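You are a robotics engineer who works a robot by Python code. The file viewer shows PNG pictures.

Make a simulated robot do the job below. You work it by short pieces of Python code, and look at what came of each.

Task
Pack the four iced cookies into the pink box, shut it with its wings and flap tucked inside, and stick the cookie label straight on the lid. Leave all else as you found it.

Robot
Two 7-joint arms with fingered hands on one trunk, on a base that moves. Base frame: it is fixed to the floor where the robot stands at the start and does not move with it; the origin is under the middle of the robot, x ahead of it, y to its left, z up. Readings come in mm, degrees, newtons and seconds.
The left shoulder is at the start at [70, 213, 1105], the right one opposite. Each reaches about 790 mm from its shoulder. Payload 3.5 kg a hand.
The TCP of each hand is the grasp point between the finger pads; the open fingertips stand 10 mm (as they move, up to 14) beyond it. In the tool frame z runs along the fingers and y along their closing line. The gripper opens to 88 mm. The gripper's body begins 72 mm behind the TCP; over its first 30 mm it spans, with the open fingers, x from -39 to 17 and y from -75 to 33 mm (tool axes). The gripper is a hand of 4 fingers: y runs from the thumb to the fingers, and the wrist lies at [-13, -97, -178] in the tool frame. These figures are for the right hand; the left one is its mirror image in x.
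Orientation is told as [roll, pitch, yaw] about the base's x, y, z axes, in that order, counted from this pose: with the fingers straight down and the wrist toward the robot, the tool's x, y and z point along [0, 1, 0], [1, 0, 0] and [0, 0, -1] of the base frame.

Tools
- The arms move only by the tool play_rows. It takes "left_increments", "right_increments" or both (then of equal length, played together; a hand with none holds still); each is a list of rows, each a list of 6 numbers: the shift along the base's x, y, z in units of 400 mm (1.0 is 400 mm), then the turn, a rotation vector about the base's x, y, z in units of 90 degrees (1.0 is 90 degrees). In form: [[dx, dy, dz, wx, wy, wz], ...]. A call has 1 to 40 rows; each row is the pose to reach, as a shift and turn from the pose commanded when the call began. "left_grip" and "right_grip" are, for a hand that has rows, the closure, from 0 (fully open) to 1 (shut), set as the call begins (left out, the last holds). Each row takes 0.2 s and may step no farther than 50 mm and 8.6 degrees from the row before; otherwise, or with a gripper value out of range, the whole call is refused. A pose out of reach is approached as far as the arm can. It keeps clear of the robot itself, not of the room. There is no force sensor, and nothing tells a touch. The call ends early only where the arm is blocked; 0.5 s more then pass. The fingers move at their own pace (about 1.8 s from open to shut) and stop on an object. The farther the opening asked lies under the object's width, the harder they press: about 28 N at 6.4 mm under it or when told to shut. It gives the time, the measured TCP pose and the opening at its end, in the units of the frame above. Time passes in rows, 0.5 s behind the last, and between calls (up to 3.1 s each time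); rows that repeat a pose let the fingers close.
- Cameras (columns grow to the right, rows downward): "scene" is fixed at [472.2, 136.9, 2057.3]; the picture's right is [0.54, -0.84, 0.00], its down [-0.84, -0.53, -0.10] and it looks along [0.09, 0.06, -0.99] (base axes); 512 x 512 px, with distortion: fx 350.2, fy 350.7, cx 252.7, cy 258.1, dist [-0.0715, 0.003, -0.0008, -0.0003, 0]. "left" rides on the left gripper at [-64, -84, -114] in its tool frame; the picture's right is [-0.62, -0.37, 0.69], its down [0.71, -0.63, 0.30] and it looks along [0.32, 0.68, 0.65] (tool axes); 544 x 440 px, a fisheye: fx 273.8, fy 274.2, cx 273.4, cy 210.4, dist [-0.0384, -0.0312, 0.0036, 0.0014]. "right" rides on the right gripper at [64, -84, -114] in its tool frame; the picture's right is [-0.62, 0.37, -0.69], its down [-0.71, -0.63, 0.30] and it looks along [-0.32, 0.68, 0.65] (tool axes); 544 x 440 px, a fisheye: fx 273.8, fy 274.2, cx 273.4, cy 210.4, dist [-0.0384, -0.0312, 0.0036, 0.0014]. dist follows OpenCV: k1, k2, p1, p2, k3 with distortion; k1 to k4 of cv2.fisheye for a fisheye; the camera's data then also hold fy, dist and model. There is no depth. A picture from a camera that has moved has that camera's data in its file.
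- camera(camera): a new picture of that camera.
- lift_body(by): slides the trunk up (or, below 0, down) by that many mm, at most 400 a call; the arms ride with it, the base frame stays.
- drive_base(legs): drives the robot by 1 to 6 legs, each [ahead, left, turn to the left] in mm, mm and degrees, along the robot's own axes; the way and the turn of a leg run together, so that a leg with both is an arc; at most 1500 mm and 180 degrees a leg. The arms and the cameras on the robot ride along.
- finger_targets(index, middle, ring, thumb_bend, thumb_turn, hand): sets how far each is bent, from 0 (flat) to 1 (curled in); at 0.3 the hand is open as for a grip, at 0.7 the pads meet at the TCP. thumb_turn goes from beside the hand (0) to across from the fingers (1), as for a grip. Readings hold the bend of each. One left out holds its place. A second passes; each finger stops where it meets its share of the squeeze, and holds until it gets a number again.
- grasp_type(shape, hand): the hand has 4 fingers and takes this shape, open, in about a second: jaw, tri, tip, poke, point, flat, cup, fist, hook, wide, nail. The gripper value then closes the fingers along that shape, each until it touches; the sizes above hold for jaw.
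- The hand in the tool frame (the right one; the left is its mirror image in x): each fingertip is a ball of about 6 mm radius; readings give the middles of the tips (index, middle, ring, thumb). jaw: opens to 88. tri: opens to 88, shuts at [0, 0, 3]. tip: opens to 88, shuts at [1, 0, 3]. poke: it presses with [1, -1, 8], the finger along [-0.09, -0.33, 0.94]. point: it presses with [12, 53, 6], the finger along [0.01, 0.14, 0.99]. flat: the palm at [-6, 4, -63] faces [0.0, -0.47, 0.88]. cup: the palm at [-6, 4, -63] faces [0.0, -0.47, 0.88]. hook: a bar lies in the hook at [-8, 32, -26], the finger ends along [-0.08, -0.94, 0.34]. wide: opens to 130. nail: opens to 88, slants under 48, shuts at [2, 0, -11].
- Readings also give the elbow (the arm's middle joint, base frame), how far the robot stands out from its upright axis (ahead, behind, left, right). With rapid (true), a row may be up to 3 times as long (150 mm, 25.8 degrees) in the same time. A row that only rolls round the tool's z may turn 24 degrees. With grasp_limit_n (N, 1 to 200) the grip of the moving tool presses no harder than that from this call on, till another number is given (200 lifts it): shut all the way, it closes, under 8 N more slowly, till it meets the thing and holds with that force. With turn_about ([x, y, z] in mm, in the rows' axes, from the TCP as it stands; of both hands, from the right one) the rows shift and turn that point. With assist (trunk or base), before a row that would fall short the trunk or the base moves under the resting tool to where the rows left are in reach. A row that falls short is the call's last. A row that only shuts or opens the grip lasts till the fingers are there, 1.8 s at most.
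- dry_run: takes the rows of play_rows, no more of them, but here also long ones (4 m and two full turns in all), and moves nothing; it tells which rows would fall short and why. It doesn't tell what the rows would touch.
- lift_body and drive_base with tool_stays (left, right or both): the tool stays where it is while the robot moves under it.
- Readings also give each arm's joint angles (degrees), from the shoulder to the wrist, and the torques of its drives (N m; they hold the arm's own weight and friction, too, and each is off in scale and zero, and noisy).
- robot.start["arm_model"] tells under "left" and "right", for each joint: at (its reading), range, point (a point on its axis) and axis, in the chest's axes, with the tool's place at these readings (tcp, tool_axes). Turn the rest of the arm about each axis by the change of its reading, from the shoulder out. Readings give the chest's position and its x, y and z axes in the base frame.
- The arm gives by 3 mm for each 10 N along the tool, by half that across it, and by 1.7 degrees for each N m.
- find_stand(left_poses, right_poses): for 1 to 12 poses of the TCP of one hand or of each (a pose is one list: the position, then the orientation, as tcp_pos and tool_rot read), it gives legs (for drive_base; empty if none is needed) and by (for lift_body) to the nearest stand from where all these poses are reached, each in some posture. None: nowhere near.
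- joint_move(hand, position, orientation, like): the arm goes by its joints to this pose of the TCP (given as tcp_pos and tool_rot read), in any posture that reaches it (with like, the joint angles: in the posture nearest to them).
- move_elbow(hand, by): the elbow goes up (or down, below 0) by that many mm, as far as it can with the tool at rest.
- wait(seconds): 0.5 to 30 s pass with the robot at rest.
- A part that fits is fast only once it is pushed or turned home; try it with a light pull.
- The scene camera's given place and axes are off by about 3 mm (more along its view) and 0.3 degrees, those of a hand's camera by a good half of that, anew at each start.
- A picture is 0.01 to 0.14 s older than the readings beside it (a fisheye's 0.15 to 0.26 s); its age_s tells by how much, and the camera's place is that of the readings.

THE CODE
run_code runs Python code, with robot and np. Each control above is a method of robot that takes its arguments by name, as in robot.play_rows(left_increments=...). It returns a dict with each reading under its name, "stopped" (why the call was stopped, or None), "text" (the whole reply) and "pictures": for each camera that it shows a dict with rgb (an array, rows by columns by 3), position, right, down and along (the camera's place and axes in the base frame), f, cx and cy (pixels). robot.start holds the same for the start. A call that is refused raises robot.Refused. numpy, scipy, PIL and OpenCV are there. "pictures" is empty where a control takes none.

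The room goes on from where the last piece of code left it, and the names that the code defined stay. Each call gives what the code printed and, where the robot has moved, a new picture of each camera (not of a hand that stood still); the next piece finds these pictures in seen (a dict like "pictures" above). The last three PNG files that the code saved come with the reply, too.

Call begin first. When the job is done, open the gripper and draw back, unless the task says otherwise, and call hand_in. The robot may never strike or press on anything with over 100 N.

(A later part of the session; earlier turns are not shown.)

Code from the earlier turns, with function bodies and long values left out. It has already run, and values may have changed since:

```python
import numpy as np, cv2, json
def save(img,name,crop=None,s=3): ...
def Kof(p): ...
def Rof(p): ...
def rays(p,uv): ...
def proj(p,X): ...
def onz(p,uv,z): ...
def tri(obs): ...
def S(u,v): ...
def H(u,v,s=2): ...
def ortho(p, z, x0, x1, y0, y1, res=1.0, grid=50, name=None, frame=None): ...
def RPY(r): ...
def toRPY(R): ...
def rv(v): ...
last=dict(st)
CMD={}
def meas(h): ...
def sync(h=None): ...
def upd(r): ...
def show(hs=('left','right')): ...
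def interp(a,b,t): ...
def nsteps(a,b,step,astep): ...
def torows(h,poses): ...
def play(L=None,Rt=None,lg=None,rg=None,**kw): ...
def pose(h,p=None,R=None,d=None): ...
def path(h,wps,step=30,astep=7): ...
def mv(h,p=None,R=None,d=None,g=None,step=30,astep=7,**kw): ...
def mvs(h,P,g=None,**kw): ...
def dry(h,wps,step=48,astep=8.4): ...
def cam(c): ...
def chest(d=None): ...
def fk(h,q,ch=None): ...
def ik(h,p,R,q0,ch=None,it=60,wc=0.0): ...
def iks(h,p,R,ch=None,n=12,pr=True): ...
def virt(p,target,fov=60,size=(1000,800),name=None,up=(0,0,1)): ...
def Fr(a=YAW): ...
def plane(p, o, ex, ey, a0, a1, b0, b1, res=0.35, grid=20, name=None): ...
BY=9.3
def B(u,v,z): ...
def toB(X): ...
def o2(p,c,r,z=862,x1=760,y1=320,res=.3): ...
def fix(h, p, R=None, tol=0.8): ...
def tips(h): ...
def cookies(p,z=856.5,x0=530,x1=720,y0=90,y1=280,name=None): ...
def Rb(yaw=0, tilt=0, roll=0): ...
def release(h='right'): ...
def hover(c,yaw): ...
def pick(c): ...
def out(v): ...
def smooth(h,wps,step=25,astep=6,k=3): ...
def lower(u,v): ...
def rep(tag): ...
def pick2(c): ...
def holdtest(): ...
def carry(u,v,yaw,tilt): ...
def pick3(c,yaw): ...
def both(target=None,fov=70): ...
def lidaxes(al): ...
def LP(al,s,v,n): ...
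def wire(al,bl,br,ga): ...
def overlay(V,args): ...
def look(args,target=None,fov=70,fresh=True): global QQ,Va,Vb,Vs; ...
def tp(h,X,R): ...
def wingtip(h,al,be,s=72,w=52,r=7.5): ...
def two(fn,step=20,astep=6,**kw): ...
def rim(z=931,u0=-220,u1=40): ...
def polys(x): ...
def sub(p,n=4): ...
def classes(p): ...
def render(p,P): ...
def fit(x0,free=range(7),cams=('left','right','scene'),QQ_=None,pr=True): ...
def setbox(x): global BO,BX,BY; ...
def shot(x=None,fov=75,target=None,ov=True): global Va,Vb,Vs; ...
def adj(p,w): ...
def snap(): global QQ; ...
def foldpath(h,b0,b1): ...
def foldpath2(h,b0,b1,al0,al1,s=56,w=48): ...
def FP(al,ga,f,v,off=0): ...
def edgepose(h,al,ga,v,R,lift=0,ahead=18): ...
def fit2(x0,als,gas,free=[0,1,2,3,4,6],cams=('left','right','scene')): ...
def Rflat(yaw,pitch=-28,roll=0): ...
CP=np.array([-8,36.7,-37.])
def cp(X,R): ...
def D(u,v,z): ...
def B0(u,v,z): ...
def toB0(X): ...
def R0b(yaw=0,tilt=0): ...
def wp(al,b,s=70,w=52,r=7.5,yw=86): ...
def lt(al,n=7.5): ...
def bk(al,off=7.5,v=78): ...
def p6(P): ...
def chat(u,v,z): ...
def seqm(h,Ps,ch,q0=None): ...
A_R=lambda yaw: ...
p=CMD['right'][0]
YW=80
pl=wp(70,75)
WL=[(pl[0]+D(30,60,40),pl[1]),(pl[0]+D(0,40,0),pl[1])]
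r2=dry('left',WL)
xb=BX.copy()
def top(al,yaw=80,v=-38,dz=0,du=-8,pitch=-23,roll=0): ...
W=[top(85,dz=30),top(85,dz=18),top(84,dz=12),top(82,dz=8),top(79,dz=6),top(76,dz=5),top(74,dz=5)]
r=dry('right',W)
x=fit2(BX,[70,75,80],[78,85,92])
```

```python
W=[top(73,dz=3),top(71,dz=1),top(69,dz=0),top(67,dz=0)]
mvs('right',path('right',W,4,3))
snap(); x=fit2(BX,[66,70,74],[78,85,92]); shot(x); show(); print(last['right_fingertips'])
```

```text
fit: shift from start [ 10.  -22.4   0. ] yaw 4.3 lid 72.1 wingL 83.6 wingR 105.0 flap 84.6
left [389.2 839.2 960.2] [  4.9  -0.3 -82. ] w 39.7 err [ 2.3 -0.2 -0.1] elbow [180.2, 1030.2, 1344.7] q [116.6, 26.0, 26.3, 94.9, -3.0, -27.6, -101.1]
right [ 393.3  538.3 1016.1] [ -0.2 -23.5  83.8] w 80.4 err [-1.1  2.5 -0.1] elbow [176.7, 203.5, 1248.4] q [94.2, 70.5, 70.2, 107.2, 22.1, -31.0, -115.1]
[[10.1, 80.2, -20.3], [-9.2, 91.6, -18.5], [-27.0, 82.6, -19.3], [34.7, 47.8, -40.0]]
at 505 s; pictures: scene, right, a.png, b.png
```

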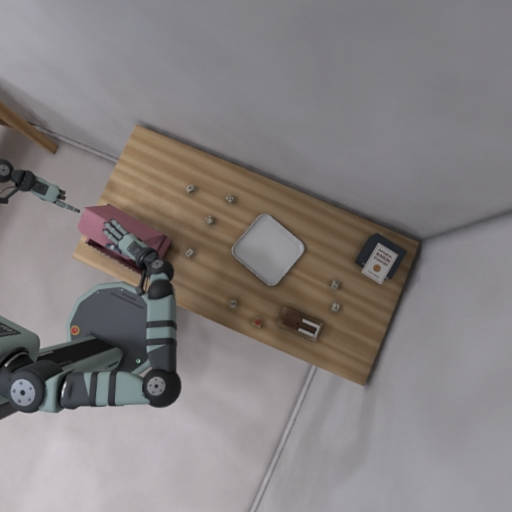

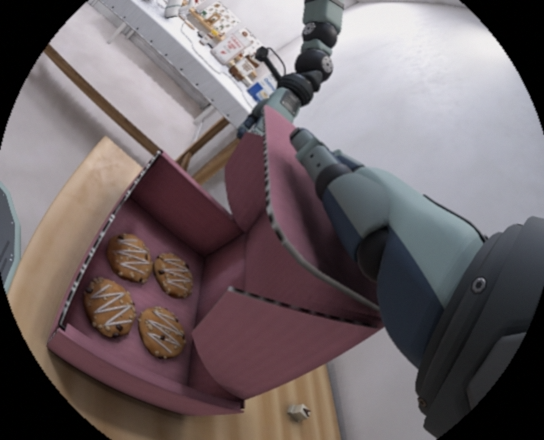

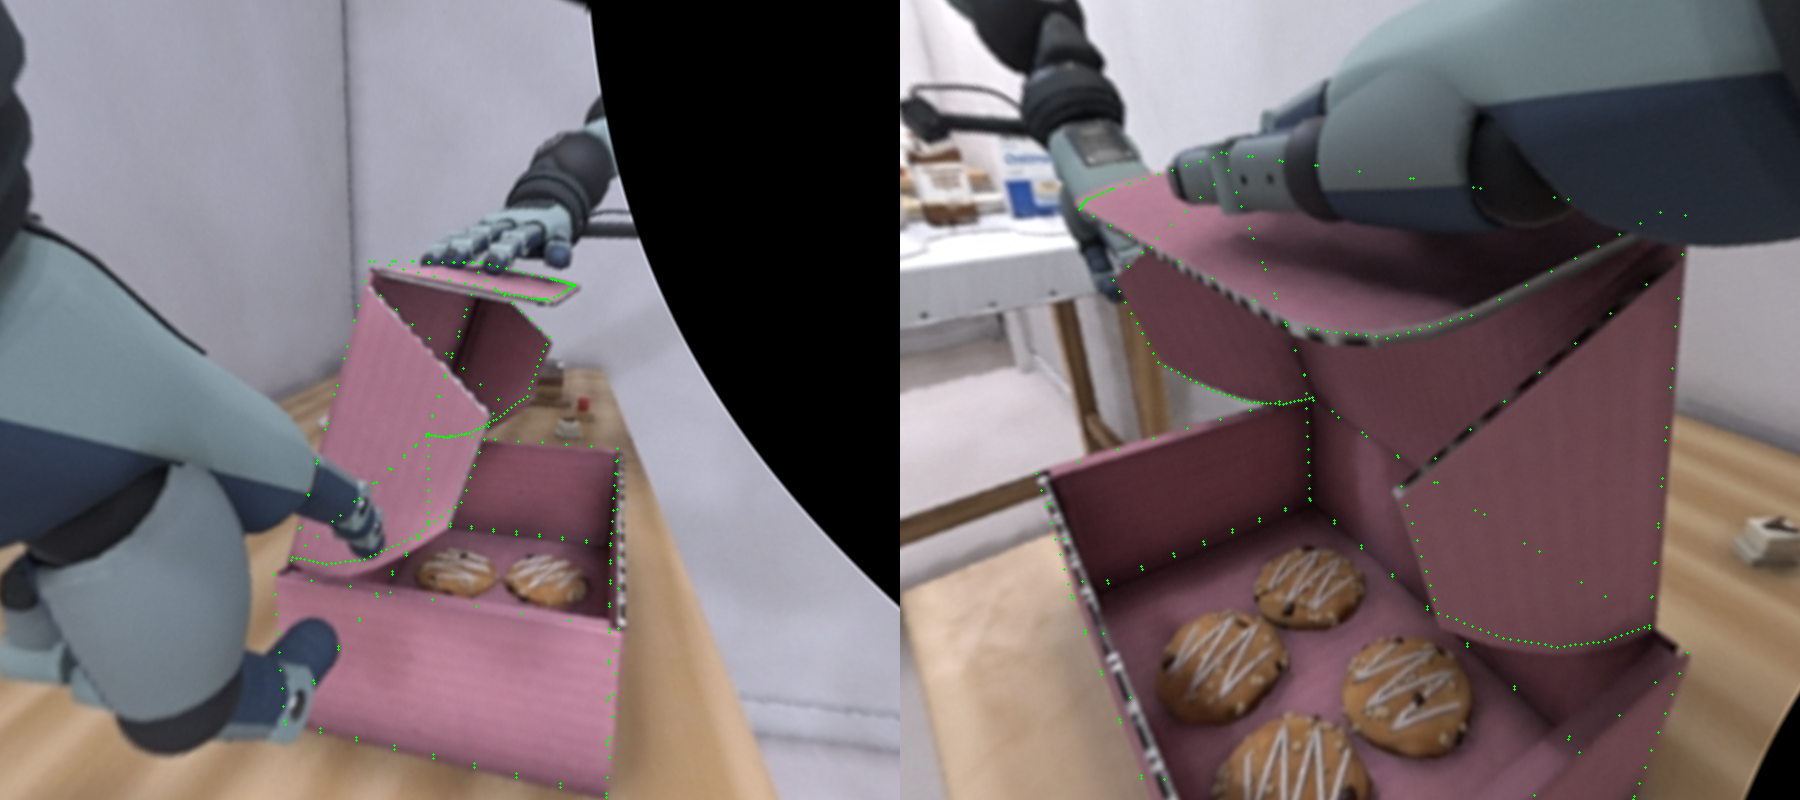

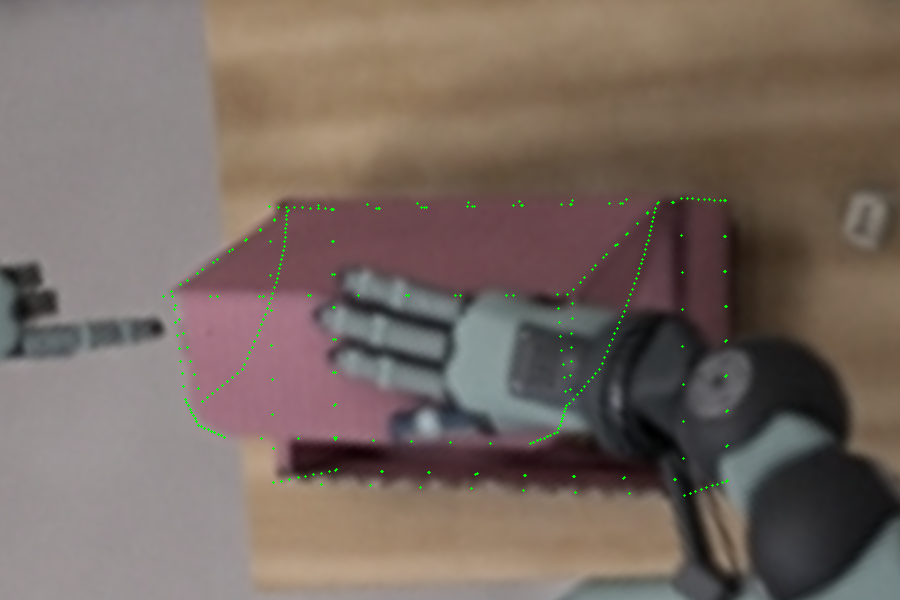

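```python
xb=BX.copy(); xb[:3]=[*(B0(10.5,-23,0)[:2]),4.1]; setbox(xb)
mv('right',d=(0,0,-3))
W=[wp(71,65),wp(71,75),wp(71,82),wp(71,88),wp(71,93)]
r=dry('left',W)
if 'every row' in r['text']:
    mvs('left',path('left',W[:1],12,3)+path('left',W,3,3)[-12:])
snap(); x=fit2(BX,[66,70,74],[78,85,92]); shot(x,fov=60,target=B(-60,100,970)); show(); print(last['right_fingertips'],last['left_fingertips'], toB(tips('left')[0]))
```

```text
every row is in reach
left fingertips at the last pose, as now bent (base frame): [[387.0, 700.0, 981.0], [390.0, 788.0, 1009.0], [402.0, 792.0, 1015.0], [374.0, 753.0, 981.0]]
fit: shift from start [ 11.2 -23.1   0. ] yaw 4.4 lid 70.9 wingL 100.8 wingR 105.0 flap 86.8
left [386.2 782.  961.1] [  4.9  -0.3 -82. ] w 44.4 err [ 1.6 -0.4  0.9] elbow [194.3, 997.3, 1350.9] q [115.5, 20.0, 30.3, 96.6, -2.1, -21.8, -95.6]
right [ 391.6  539.3 1016.3] [ -0.8 -24.3  84.2] w 0.0 err [-2.8  3.5  3.1] elbow [178.1, 202.1, 1248.0] q [93.6, 70.6, 70.1, 107.1, 20.9, -31.4, -115.6]
[[10.3, 81.7, -20.1], [-8.6, 89.4, -16.0], [-27.0, 82.6, -19.3], [34.7, 47.8, -40.0]] [[-13.1, 86.5, -26.9], [8.1, -5.7, -48.2], [21.3, -7.8, -53.1], [-15.2, 26.3, -21.7]] [-74.  103.1 987.2]
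at 509 s; pictures: scene, right, left, a.png, b.png
```

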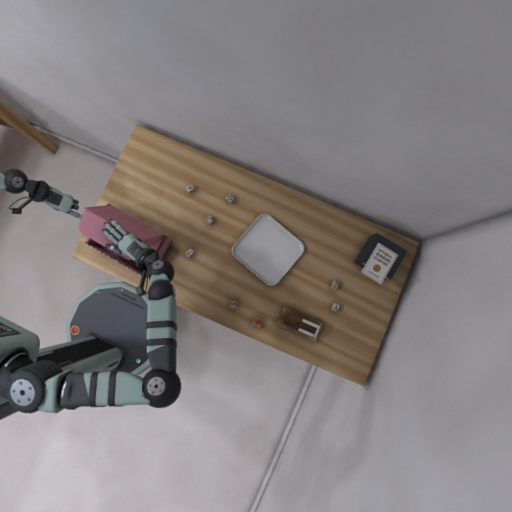

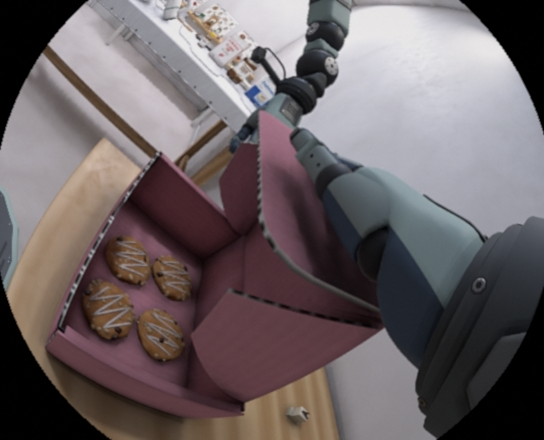

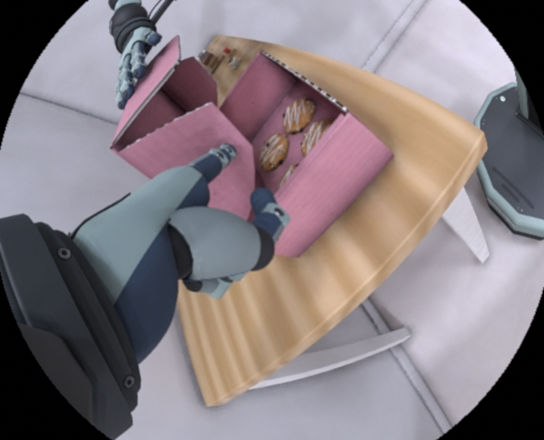

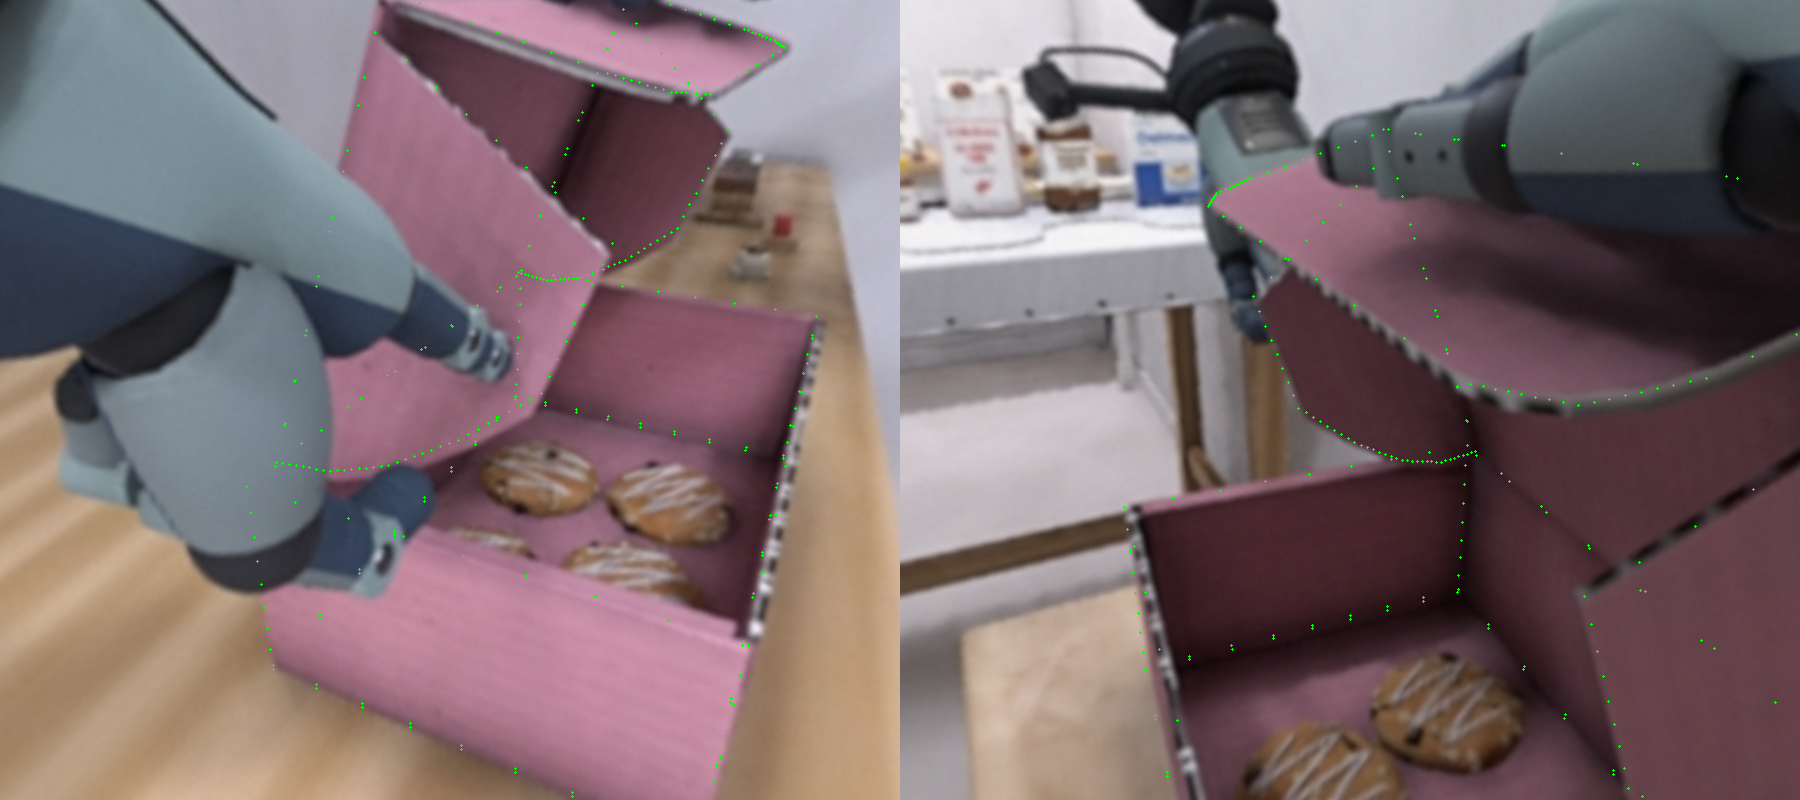

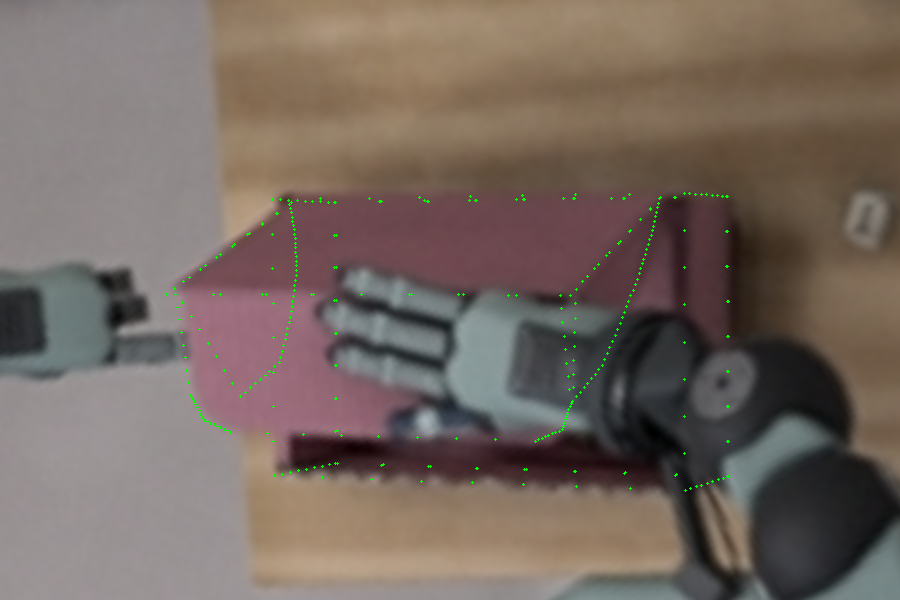

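```python
als=np.linspace(70,52,14)
Rr=[top(a,dz=np.interp(a,[52,70],[-2,-5]),du=np.interp(a,[52,70],[-12,-16])) for a in als]
Ll=[wp(a,np.interp(a,[52,70],[90,92]),s=np.interp(a,[52,70],[78,70]),w=np.interp(a,[52,70],[49,52])) for a in als]
print(toB(CMD['right'][0]),toB(Rr[0][0]))
r=dry('right',Rr[::3]); r2=dry('left',Ll[::3])
if 'every row' in r['text'] and 'every row' in r2['text']:
    play(L=Ll,Rt=Rr)
snap(); xx=BX.copy(); xx[4]=95; x=fit2(xx,[48,52,56],[78,85,92]); shot(x,fov=70,target=B(-80,60,970)); show(); print(last['right_fingertips'],last['left_fingertips'], toB(tips('left')[0]))
```

```text
[ -74.   -55.8 1013.2] [ -76.5  -55.6 1013.9]
every row is in reach
right fingertips at the last pose, as now bent (base frame): [[355.0, 602.0, 1046.0], [375.0, 609.0, 1045.0], [392.0, 599.0, 1046.0], [326.0, 567.0, 1051.0]]
every row is in reach
left fingertips at the last pose, as now bent (base frame): [[370.0, 696.0, 971.0], [376.0, 789.0, 993.0], [388.0, 793.0, 999.0], [360.0, 755.0, 965.0]]
fit: shift from start [ 16.1 -23.9   0. ] yaw 4.9 lid 52.4 wingL 94.6 wingR 105.0 flap 83.0
left [372.8 782.8 943. ] [  4.9  -0.3 -82. ] w 39.4 err [ 2.7 -1.3  0.6] elbow [196.4, 1001.1, 1342.0] q [114.2, 20.5, 29.1, 99.2, -3.1, -18.4, -97.2]
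right [355.2 536.4 993.9] [ -0.1 -23.6  83.9] w 0.0 err [-1.4  3.1 -1.2] elbow [154.3, 190.4, 1240.6] q [92.2, 75.1, 67.3, 114.3, 19.7, -27.0, -117.9]
[[10.3, 81.7, -20.1], [-9.1, 87.5, -16.2], [-27.7, 82.0, -20.9], [34.7, 47.8, -40.0]] [[-9.0, 79.8, -20.1], [8.1, -5.7, -48.2], [21.3, -7.8, -53.1], [-15.2, 26.3, -21.7]] [-83.1 111.8 962.7]
at 513 s; pictures: scene, right, left, a.png, b.png
```

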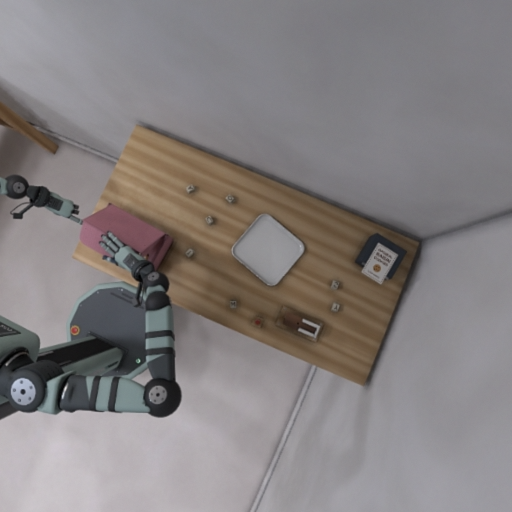

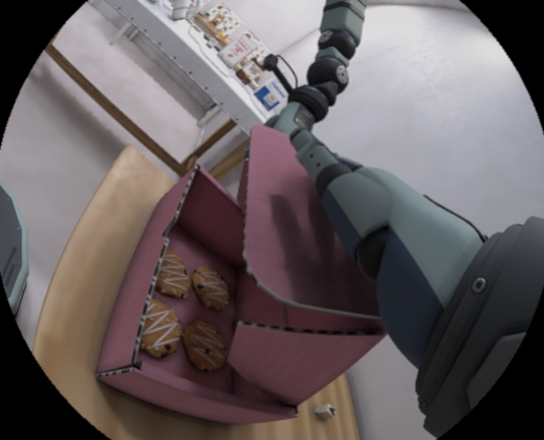

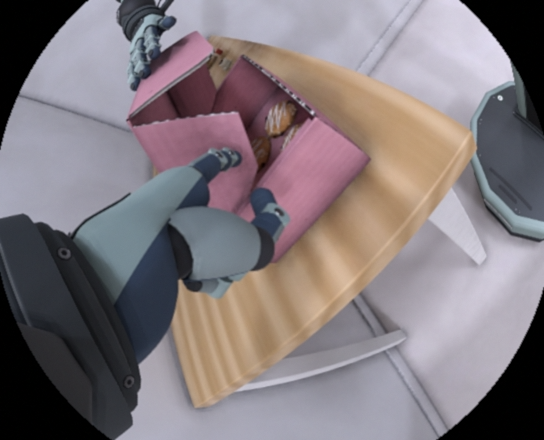

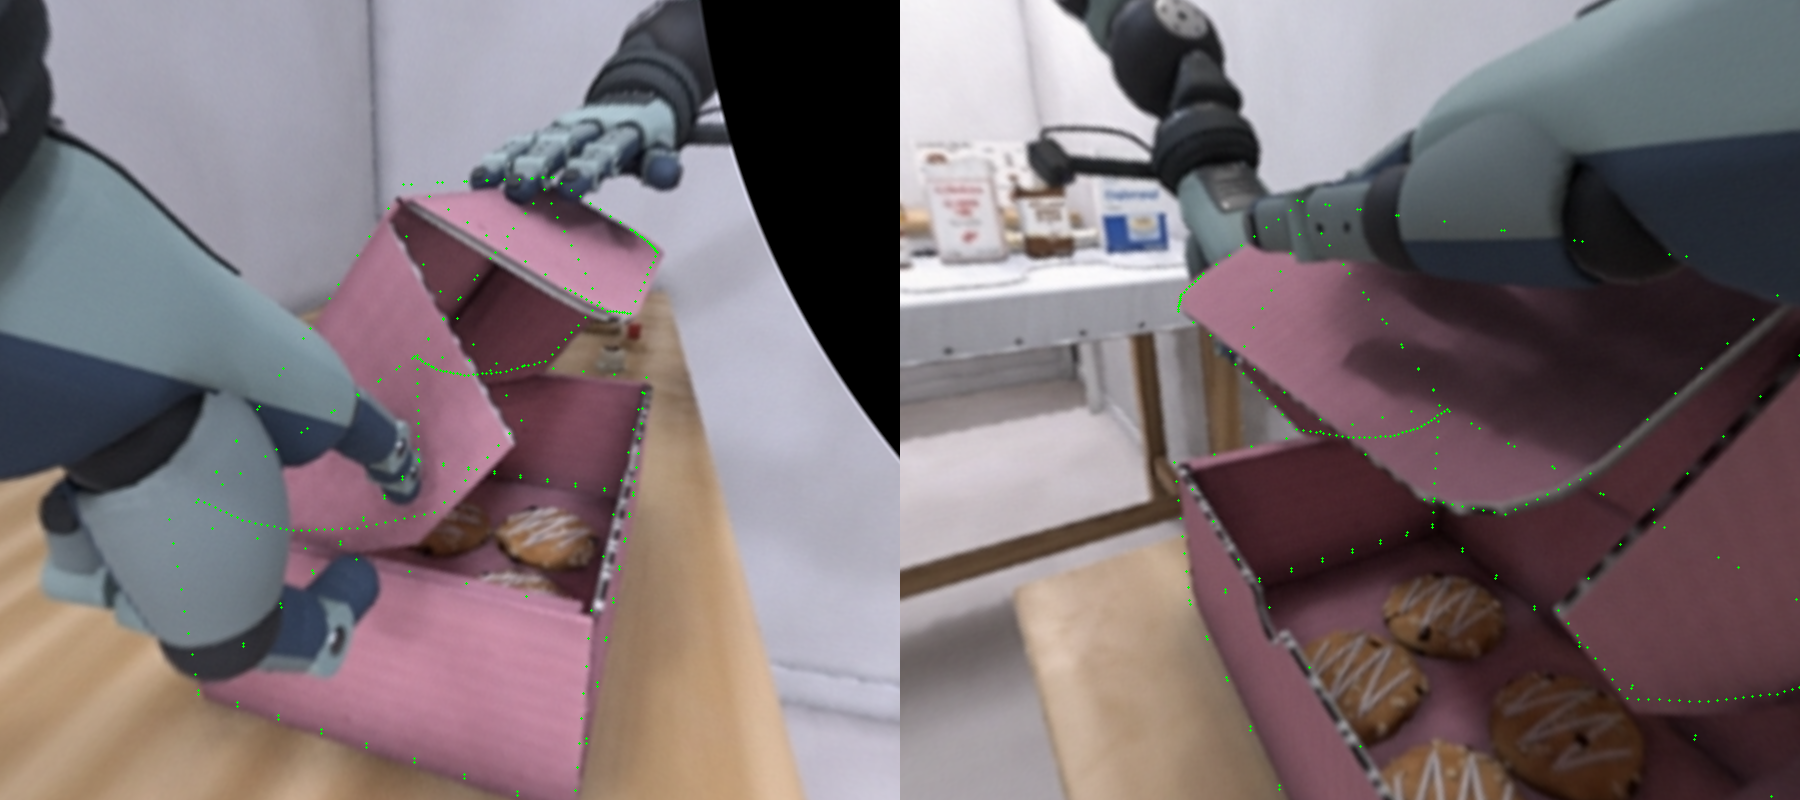

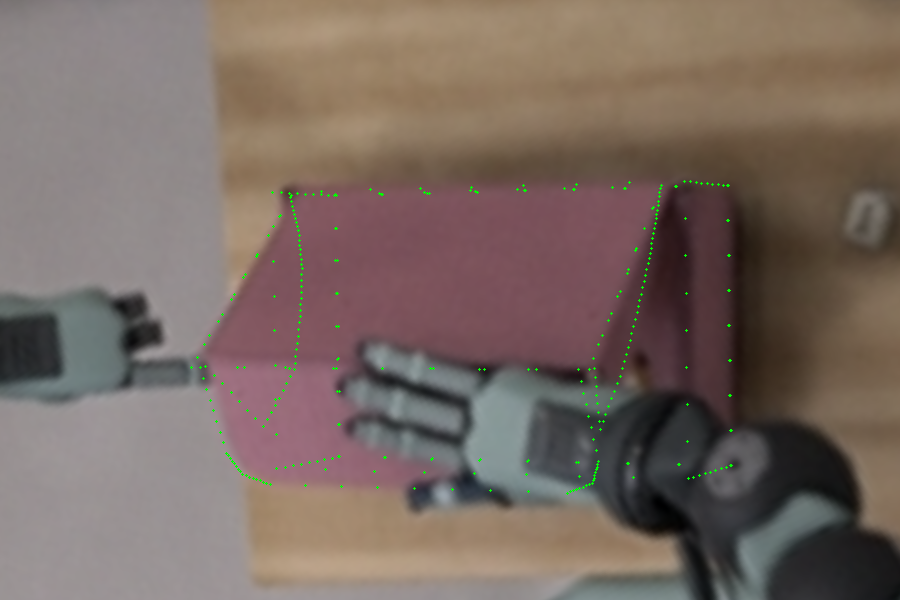

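```python
old=(CMD['right'][0].copy(),CMD['left'][0].copy())
xb=BX.copy(); xb[:3]=[*(B0(16,-23.5,0)[:2]),4.7]; setbox(xb)
als=np.linspace(51,37,11)
Rr=[top(a,dz=np.interp(a,[37,51],[0,-2]),du=np.interp(a,[37,51],[-8,-16])) for a in als]
Ll=[wp(a,np.interp(a,[37,51],[91,91]),s=np.interp(a,[37,51],[91,81]),w=np.interp(a,[37,51],[41,51])) for a in als]
print(toB(old[0]),toB(Rr[0][0]),toB(old[1]),toB(Ll[0][0]),toB(Ll[-1][0]))
play(L=Ll,Rt=Rr)
snap(); xx=BX.copy(); xx[4]=93; x=fit2(xx,[34,38,42],[78,85,92]); shot(x,fov=70,target=B(-100,60,950)); show(); print(last['right_fingertips'],last['left_fingertips'], toB(tips('left')[0]))
```

```text
[-118.   -54.4  995.1] [-117.9  -55.6  993.5] [-84.  194.4 942.4] [-84.5 192.6 941.8] [-91.3 192.8 933. ]
fit: shift from start [ 18.2 -25.1   0. ] yaw 5.3 lid 38.9 wingL 93.0 wingR 105.0 flap 81.1
left [364.8 779.8 932.8] [  4.9  -0.3 -81.6] w 35.9 err [ 1.9 -2.1 -0.2] elbow [199.6, 1001.1, 1337.4] q [113.2, 20.4, 28.8, 100.4, -3.5, -16.2, -97.4]
right [339.  532.6 970.5] [ -0.3 -23.5  84.8] w 0.0 err [-1.5  1.9  0.2] elbow [153.0, 189.7, 1235.9] q [89.4, 75.6, 64.7, 115.1, 17.1, -26.0, -121.6]
[[10.3, 81.7, -20.1], [-7.9, 88.2, -16.4], [-27.2, 81.1, -20.8], [34.7, 47.8, -40.0]] [[-7.9, 75.6, -14.9], [8.1, -5.7, -48.2], [21.3, -7.8, -53.1], [-15.2, 26.3, -21.7]] [-93.8 114.6 947.4]
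at 516 s; pictures: scene, right, left, a.png, b.png
```

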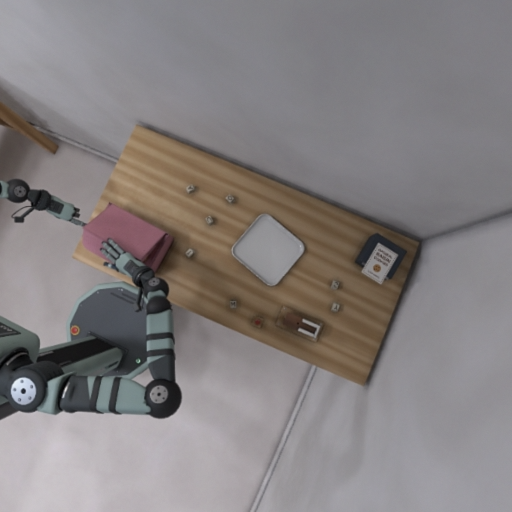

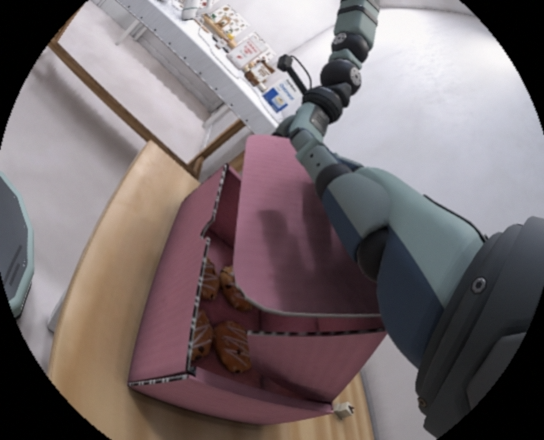

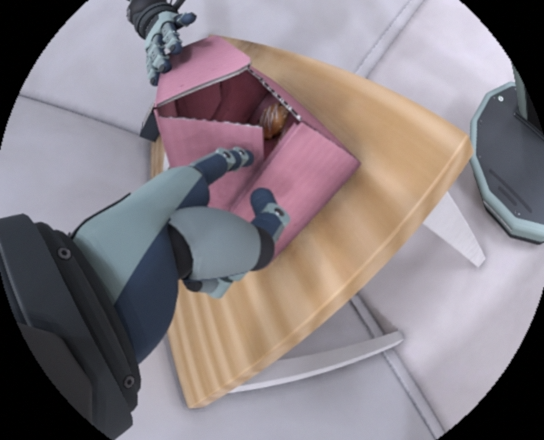

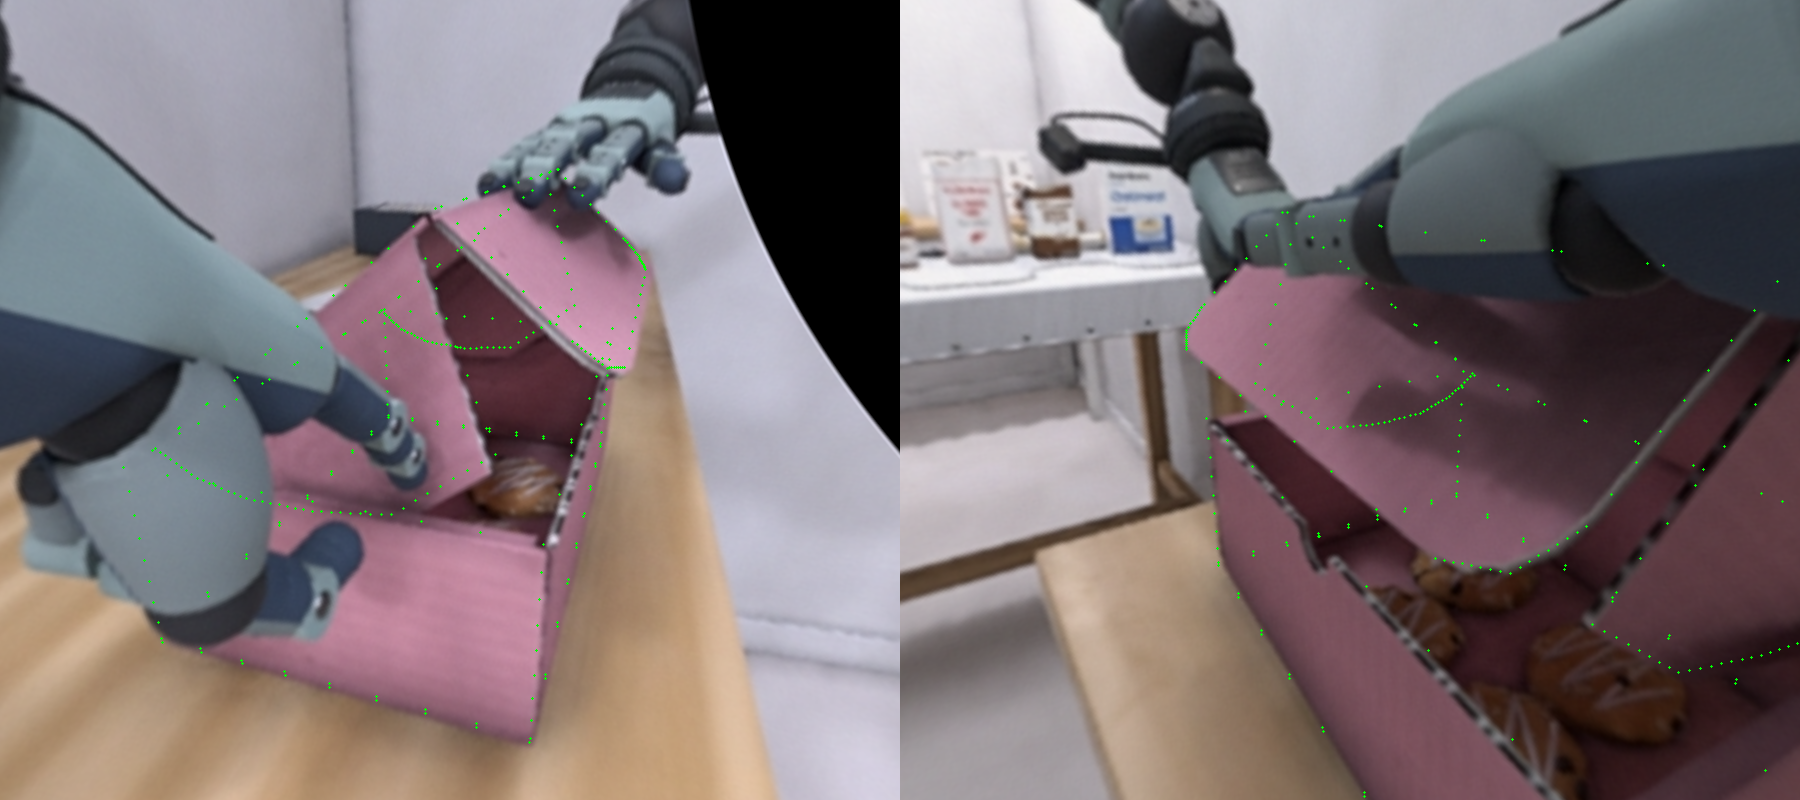

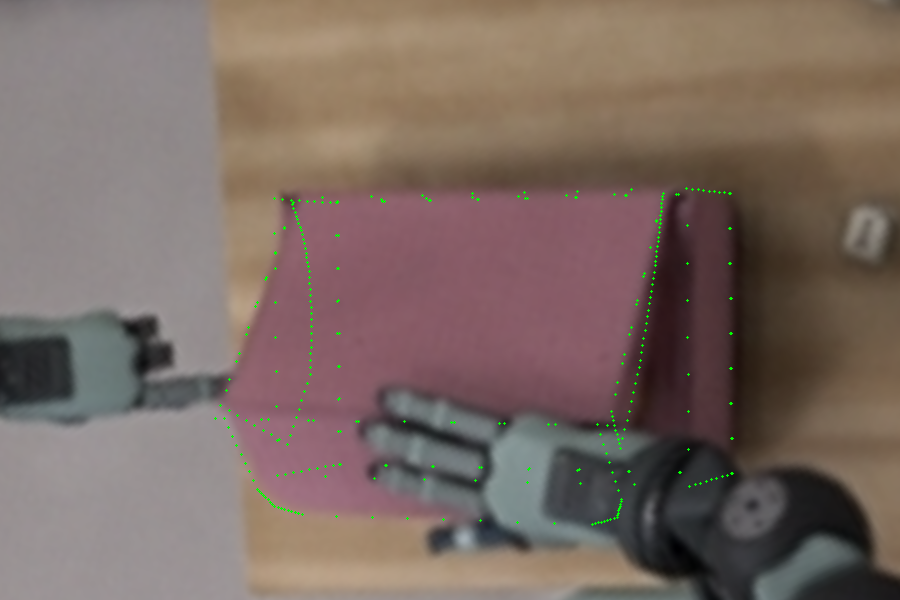

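```python
mv('left',d=D(0,12,0),step=4)
mv('left',d=D(-20,55,15),step=15)
xb=BX.copy(); xb[:3]=[*(B0(18.5,-25,0)[:2]),5.2]; setbox(xb)
als=np.linspace(36,28,7)
Rr=[top(a,dz=0,du=np.interp(a,[28,36],[-6,-10])) for a in als]
print(toB(CMD['right'][0]),toB(Rr[0][0]))
mvs('right',Rr)
snap(); xx=BX.copy(); xx[4]=87; x=fit2(xx,[26,30,34],[78,85,92]); shot(x,fov=70,target=B(-100,30,950)); show()
```

```text
[-137.3  -53.2  970.3] [-137.7  -55.6  968.2]
fit: shift from start [ 22.1 -26.5   0. ] yaw 4.5 lid 30.0 wingL 87.0 wingR 105.0 flap 75.3
left [339.1 845.9 949.2] [  4.8  -0.3 -81.5] w 39.4 err [ 1.6 -1.1  1.2] elbow [160.6, 1045.4, 1352.8] q [119.8, 30.2, 22.3, 106.5, -3.4, -20.2, -104.5]
right [332.2 529.6 951.2] [ -0.5 -23.5  85.6] w 0.0 err [-1.5  2.  -0. ] elbow [150.8, 188.4, 1231.7] q [87.2, 75.2, 62.9, 113.9, 14.7, -26.3, -124.2]
at 520 s; pictures: scene, right, left, a.png, b.png
```

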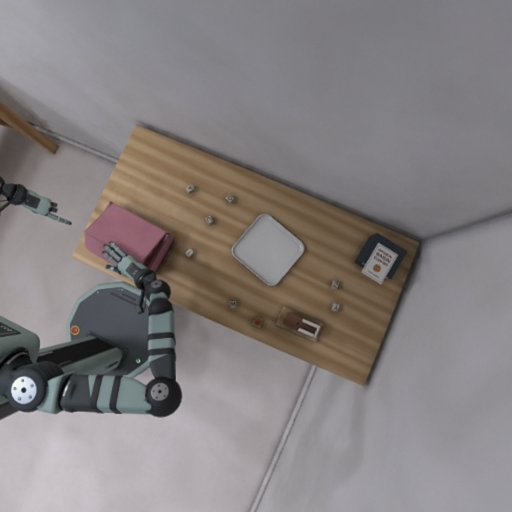

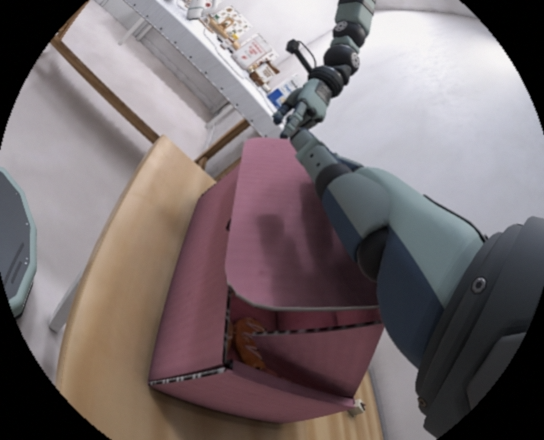

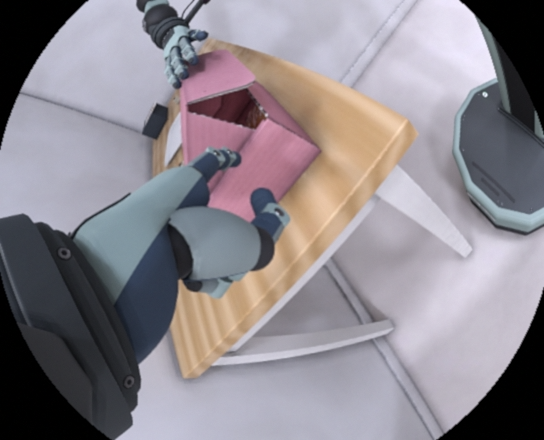

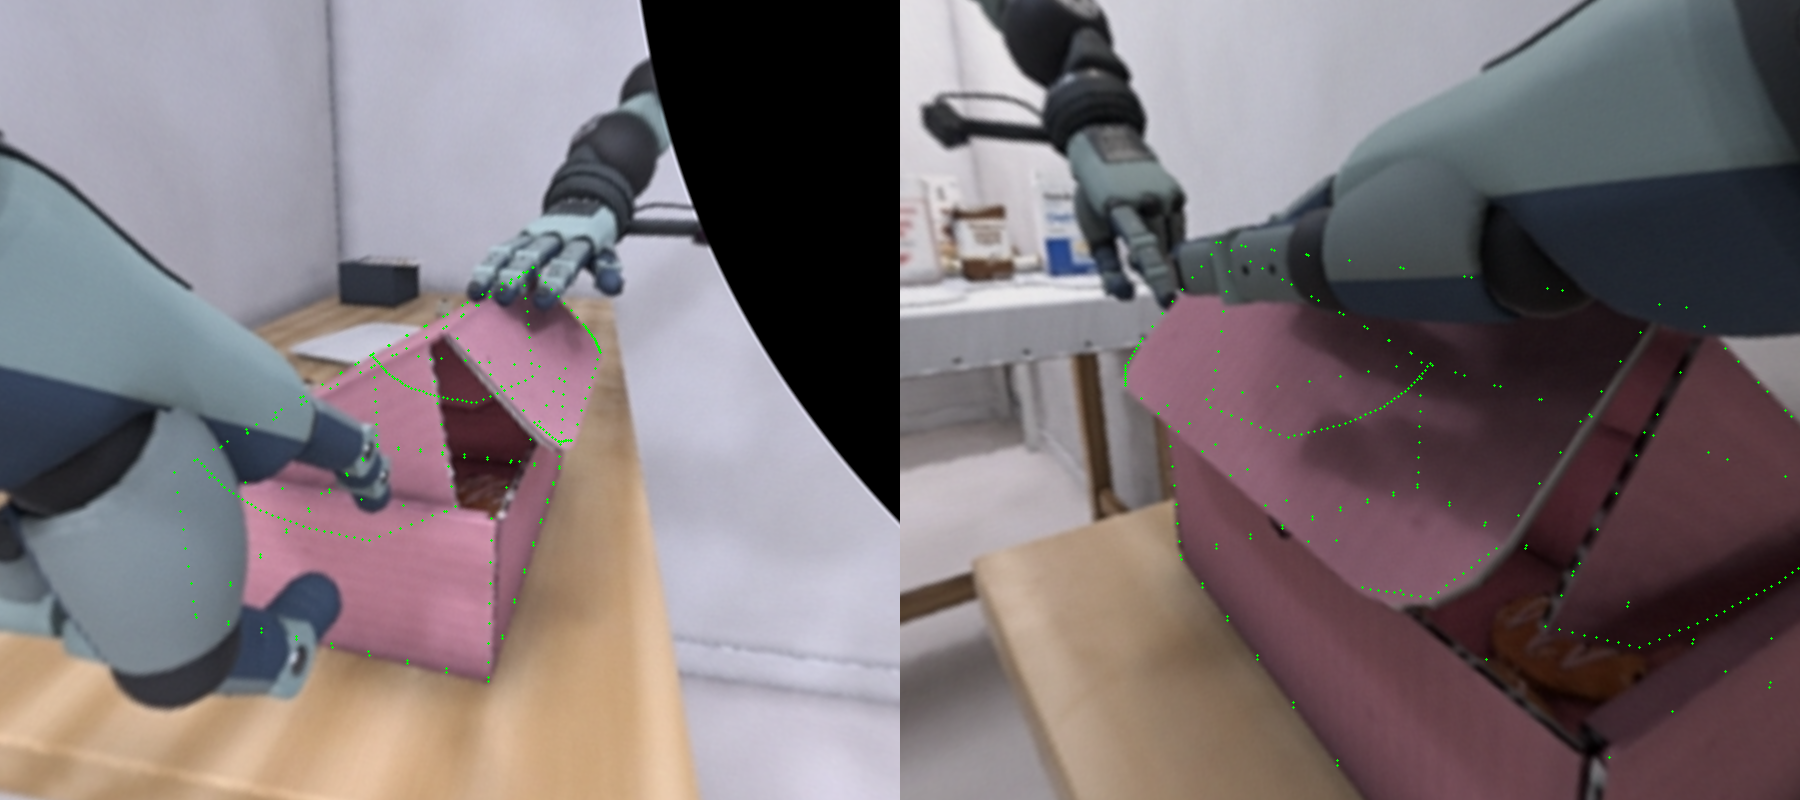

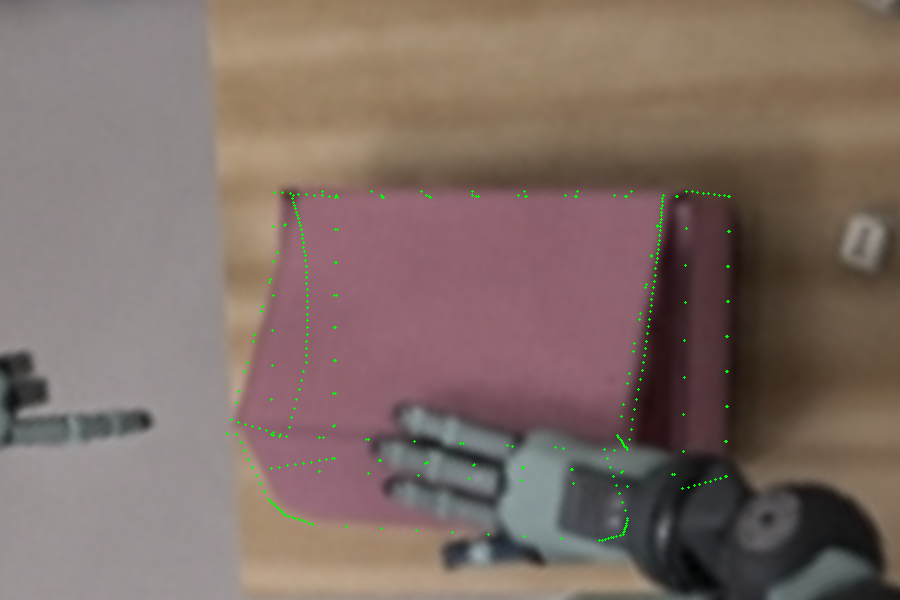

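```python
xb=BX.copy(); xb[:3]=[*(B0(21.5,-26,0)[:2]),4.7]; xb[3]=30; xb[4]=87; xb[6]=77; setbox(xb)
mv('left',d=D(0,30,30),step=15)
upd(robot.grasp_type(shape='flat',hand='left')); upd(robot.wait(seconds=1))
print({k:v for k,v in last.items() if 'left' in k and ('bend' in k or 'finger' in k)})
Rf=(Fr(BY).T@Rflat(90,-23))
TH={}
for tb,tt in [(0,0.3),(0,0.55),(0,0.8),(0.3,0.8),(0.3,0.55),(0.3,0.3),(0.55,0.3),(0.55,0.55)]:
    upd(robot.finger_targets(thumb_bend=tb,thumb_turn=tt,hand='left'))
    t=np.array(last['left_fingertips'][3])*[-1,1,1]; TH[tb,tt]=t
    print(tb,tt,t,'rel CP (u,v,z) at yaw90',Rf@(t-CP),{k:v for k,v in last.items() if 'left' in k and 'bend' in k})
```

```text
{'left_bend': [0.0, 0.0, 0.0, 0.7, 0.0], 'left_fingertips': [[-9.7, 81.0, -20.0], [9.3, 86.6, -13.6], [27.1, 81.9, -20.2], [-34.2, 46.8, -39.1]]}
0 0.3 [ 75.8 -22.4 -30.5] rel CP (u,v,z) at yaw90 [-83.8 -51.9 -29.1] {'left_bend': [0.0, 0.03, 0.0, 0.02, 0.27]}
0 0.55 [ 55.6 -59.1 -20.3] rel CP (u,v,z) at yaw90 [-63.6 -81.7 -52.8] {'left_bend': [0.0, 0.03, 0.0, 0.14, 0.52]}
0 0.8 [ 27.  -67.5 -10.1] rel CP (u,v,z) at yaw90 [-35.  -85.4 -65.5] {'left_bend': [0.0, 0.03, 0.0, 0.05, 0.79]}
0.3 0.8 [ 25.6 -52.1  -2.2] rel CP (u,v,z) at yaw90 [-33.6 -68.1 -66.7] {'left_bend': [0.0, 0.03, 0.0, 0.31, 0.8]}
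0.3 0.55 [ 54.7 -47.9 -14.6] rel CP (u,v,z) at yaw90 [-62.7 -69.1 -53.7] {'left_bend': [0.0, 0.02, 0.0, 0.31, 0.56]}
0.3 0.3 [ 76.7 -38.6 -34.9] rel CP (u,v,z) at yaw90 [-84.7 -68.5 -31.4] {'left_bend': [0.0, 0.02, 0.0, 0.29, 0.29]}
0.55 0.3 [ 70.3 -15.  -27.8] rel CP (u,v,z) at yaw90 [-78.3 -44.  -28.7] {'left_bend': [0.0, 0.02, 0.0, 0.47, 0.28]}
0.55 0.55 [ 53.9 -21.2 -13.5] rel CP (u,v,z) at yaw90 [-61.9 -44.1 -44.3] {'left_bend': [0.0, 0.02, 0.0, 0.39, 0.36]}
at 534 s; pictures: scene, left
```

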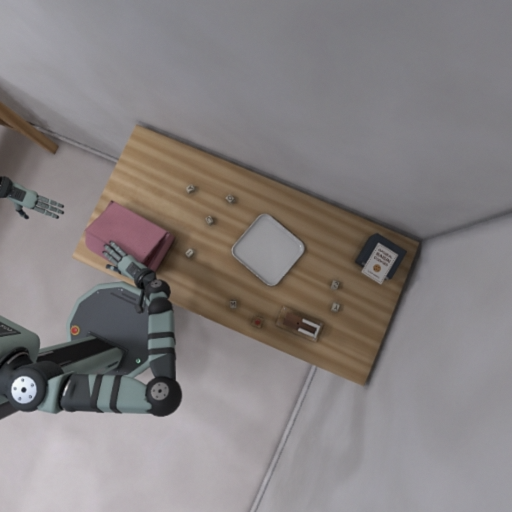

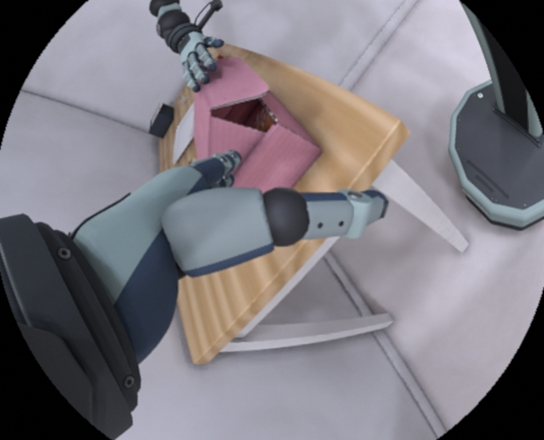

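```python
for tb,tt in [(0.7,1.0),(0.8,1.0),(0.9,1.0)]:
    upd(robot.finger_targets(thumb_bend=tb,thumb_turn=tt,hand='left')); upd(robot.wait(seconds=1.0))
    t=np.array(last['left_fingertips'][3])*[-1,1,1]; TH[tb,tt]=t
    print(tb,tt,t,'rel CP (u,v,z) at yaw90',Rf@(t-CP),last['left_bend'])
cu=toB0(chest()[0]); print(cu)
for u in (-523,-550):
  for v in (120,60,0):
    for z in (1250,1200):
        ch=chat(u,v,z)
        s=''
        for yw in (35,45,55):
            s+=' R%d %s'%(yw,seqm('right',[top(45,yw,v=15,du=0),top(30,yw,v=15,du=-10),top(10,yw,v=15,du=10)],ch)[0])
        for vt,yw in ((0,-87),(30,-87)):
            s+=' L%d %s'%(vt,seqm('left',[(B(30,vt,960),Rb(yw,0)),(B(12,vt,912),Rb(yw,0))],ch)[0])
        print(u,v,z,s)
```

```text
0.7 1.0 [47.5 -6.1 -8.5] rel CP (u,v,z) at yaw90 [-55.5 -28.3 -43. ] [0.0, 0.02, 0.0, 0.78, 0.38]
0.8 1.0 [ 48.    9.  -16.2] rel CP (u,v,z) at yaw90 [-56.  -17.4 -30. ] [0.0, 0.02, 0.0, 0.93, 0.27]
0.9 1.0 [ 36.6  22.4 -25.2] rel CP (u,v,z) at yaw90 [-44.6  -8.6 -16.4] [0.0, 0.02, 0.0, 0.96, 0.32]
[-524.3  118.2 1247.8]
-523 120 1250  R35 [ 6.  4. 13.] R45 [10.  8. 16.] R55 [15. 12. 20.] L0 [-3.  3.] L30 [ 8. 10.]
-523 120 1200  R35 [  2. -26.   5.] R45 [6. 2. 8.] R55 [11.  7. 12.] L0 [4. 7.] L30 [11. 13.]
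-523 60 1250  R35 [ 8.  6. 14.] R45 [10.  8. 16.] R55 [14. 12. 19.] L0 [15. 16.] L30 [20. 21.]
-523 60 1200  R35 [ 3. -4.  6.] R45 [6. 2. 8.] R55 [10.  6. 12.] L0 [17. 19.] L30 [21. 23.]
-523 0 1250  R35 [12. 11. 19.] R45 [13. 11. 19.] R55 [16. 14. 21.] L0 [24. 25.] L30 [28. 28.]
-523 0 1200  R35 [ 8.  5. 11.] R45 [ 9.  5. 11.] R55 [12.  8. 14.] L0 [26. 27.] L30 [29. 30.]
-550 120 1250  R35 [11.  9. 17.] R45 [15. 13. 20.] R55 [21. 17. 24.] L0 [-33. -26.] L30 [-21. -14.]
-550 120 1200  R35 [7. 3. 9.] R45 [11.  7. 13.] R55 [17. 12. 18.] L0 [-26. -25.] L30 [-12.   5.]
-550 60 1250  R35 [13. 11. 19.] R45 [16. 13. 20.] R55 [20. 17. 24.] L0 [-4.  9.] L30 [13. 15.]
-550 60 1200  R35 [ 8.  5. 11.] R45 [11.  7. 13.] R55 [16. 11. 17.] L0 [10. 13.] L30 [16. 18.]
-550 0 1250  R35 [17. 15. 22.] R45 [18. 16. 23.] R55 [22. 18. 26.] L0 [20. 21.] L30 [24. 24.]
-550 0 1200  R35 [13.  9. 15.] R45 [14. 10. 16.] R55 [18. 13. 19.] L0 [22. 23.] L30 [25. 27.]
at 541 s; pictures: scene, left
```

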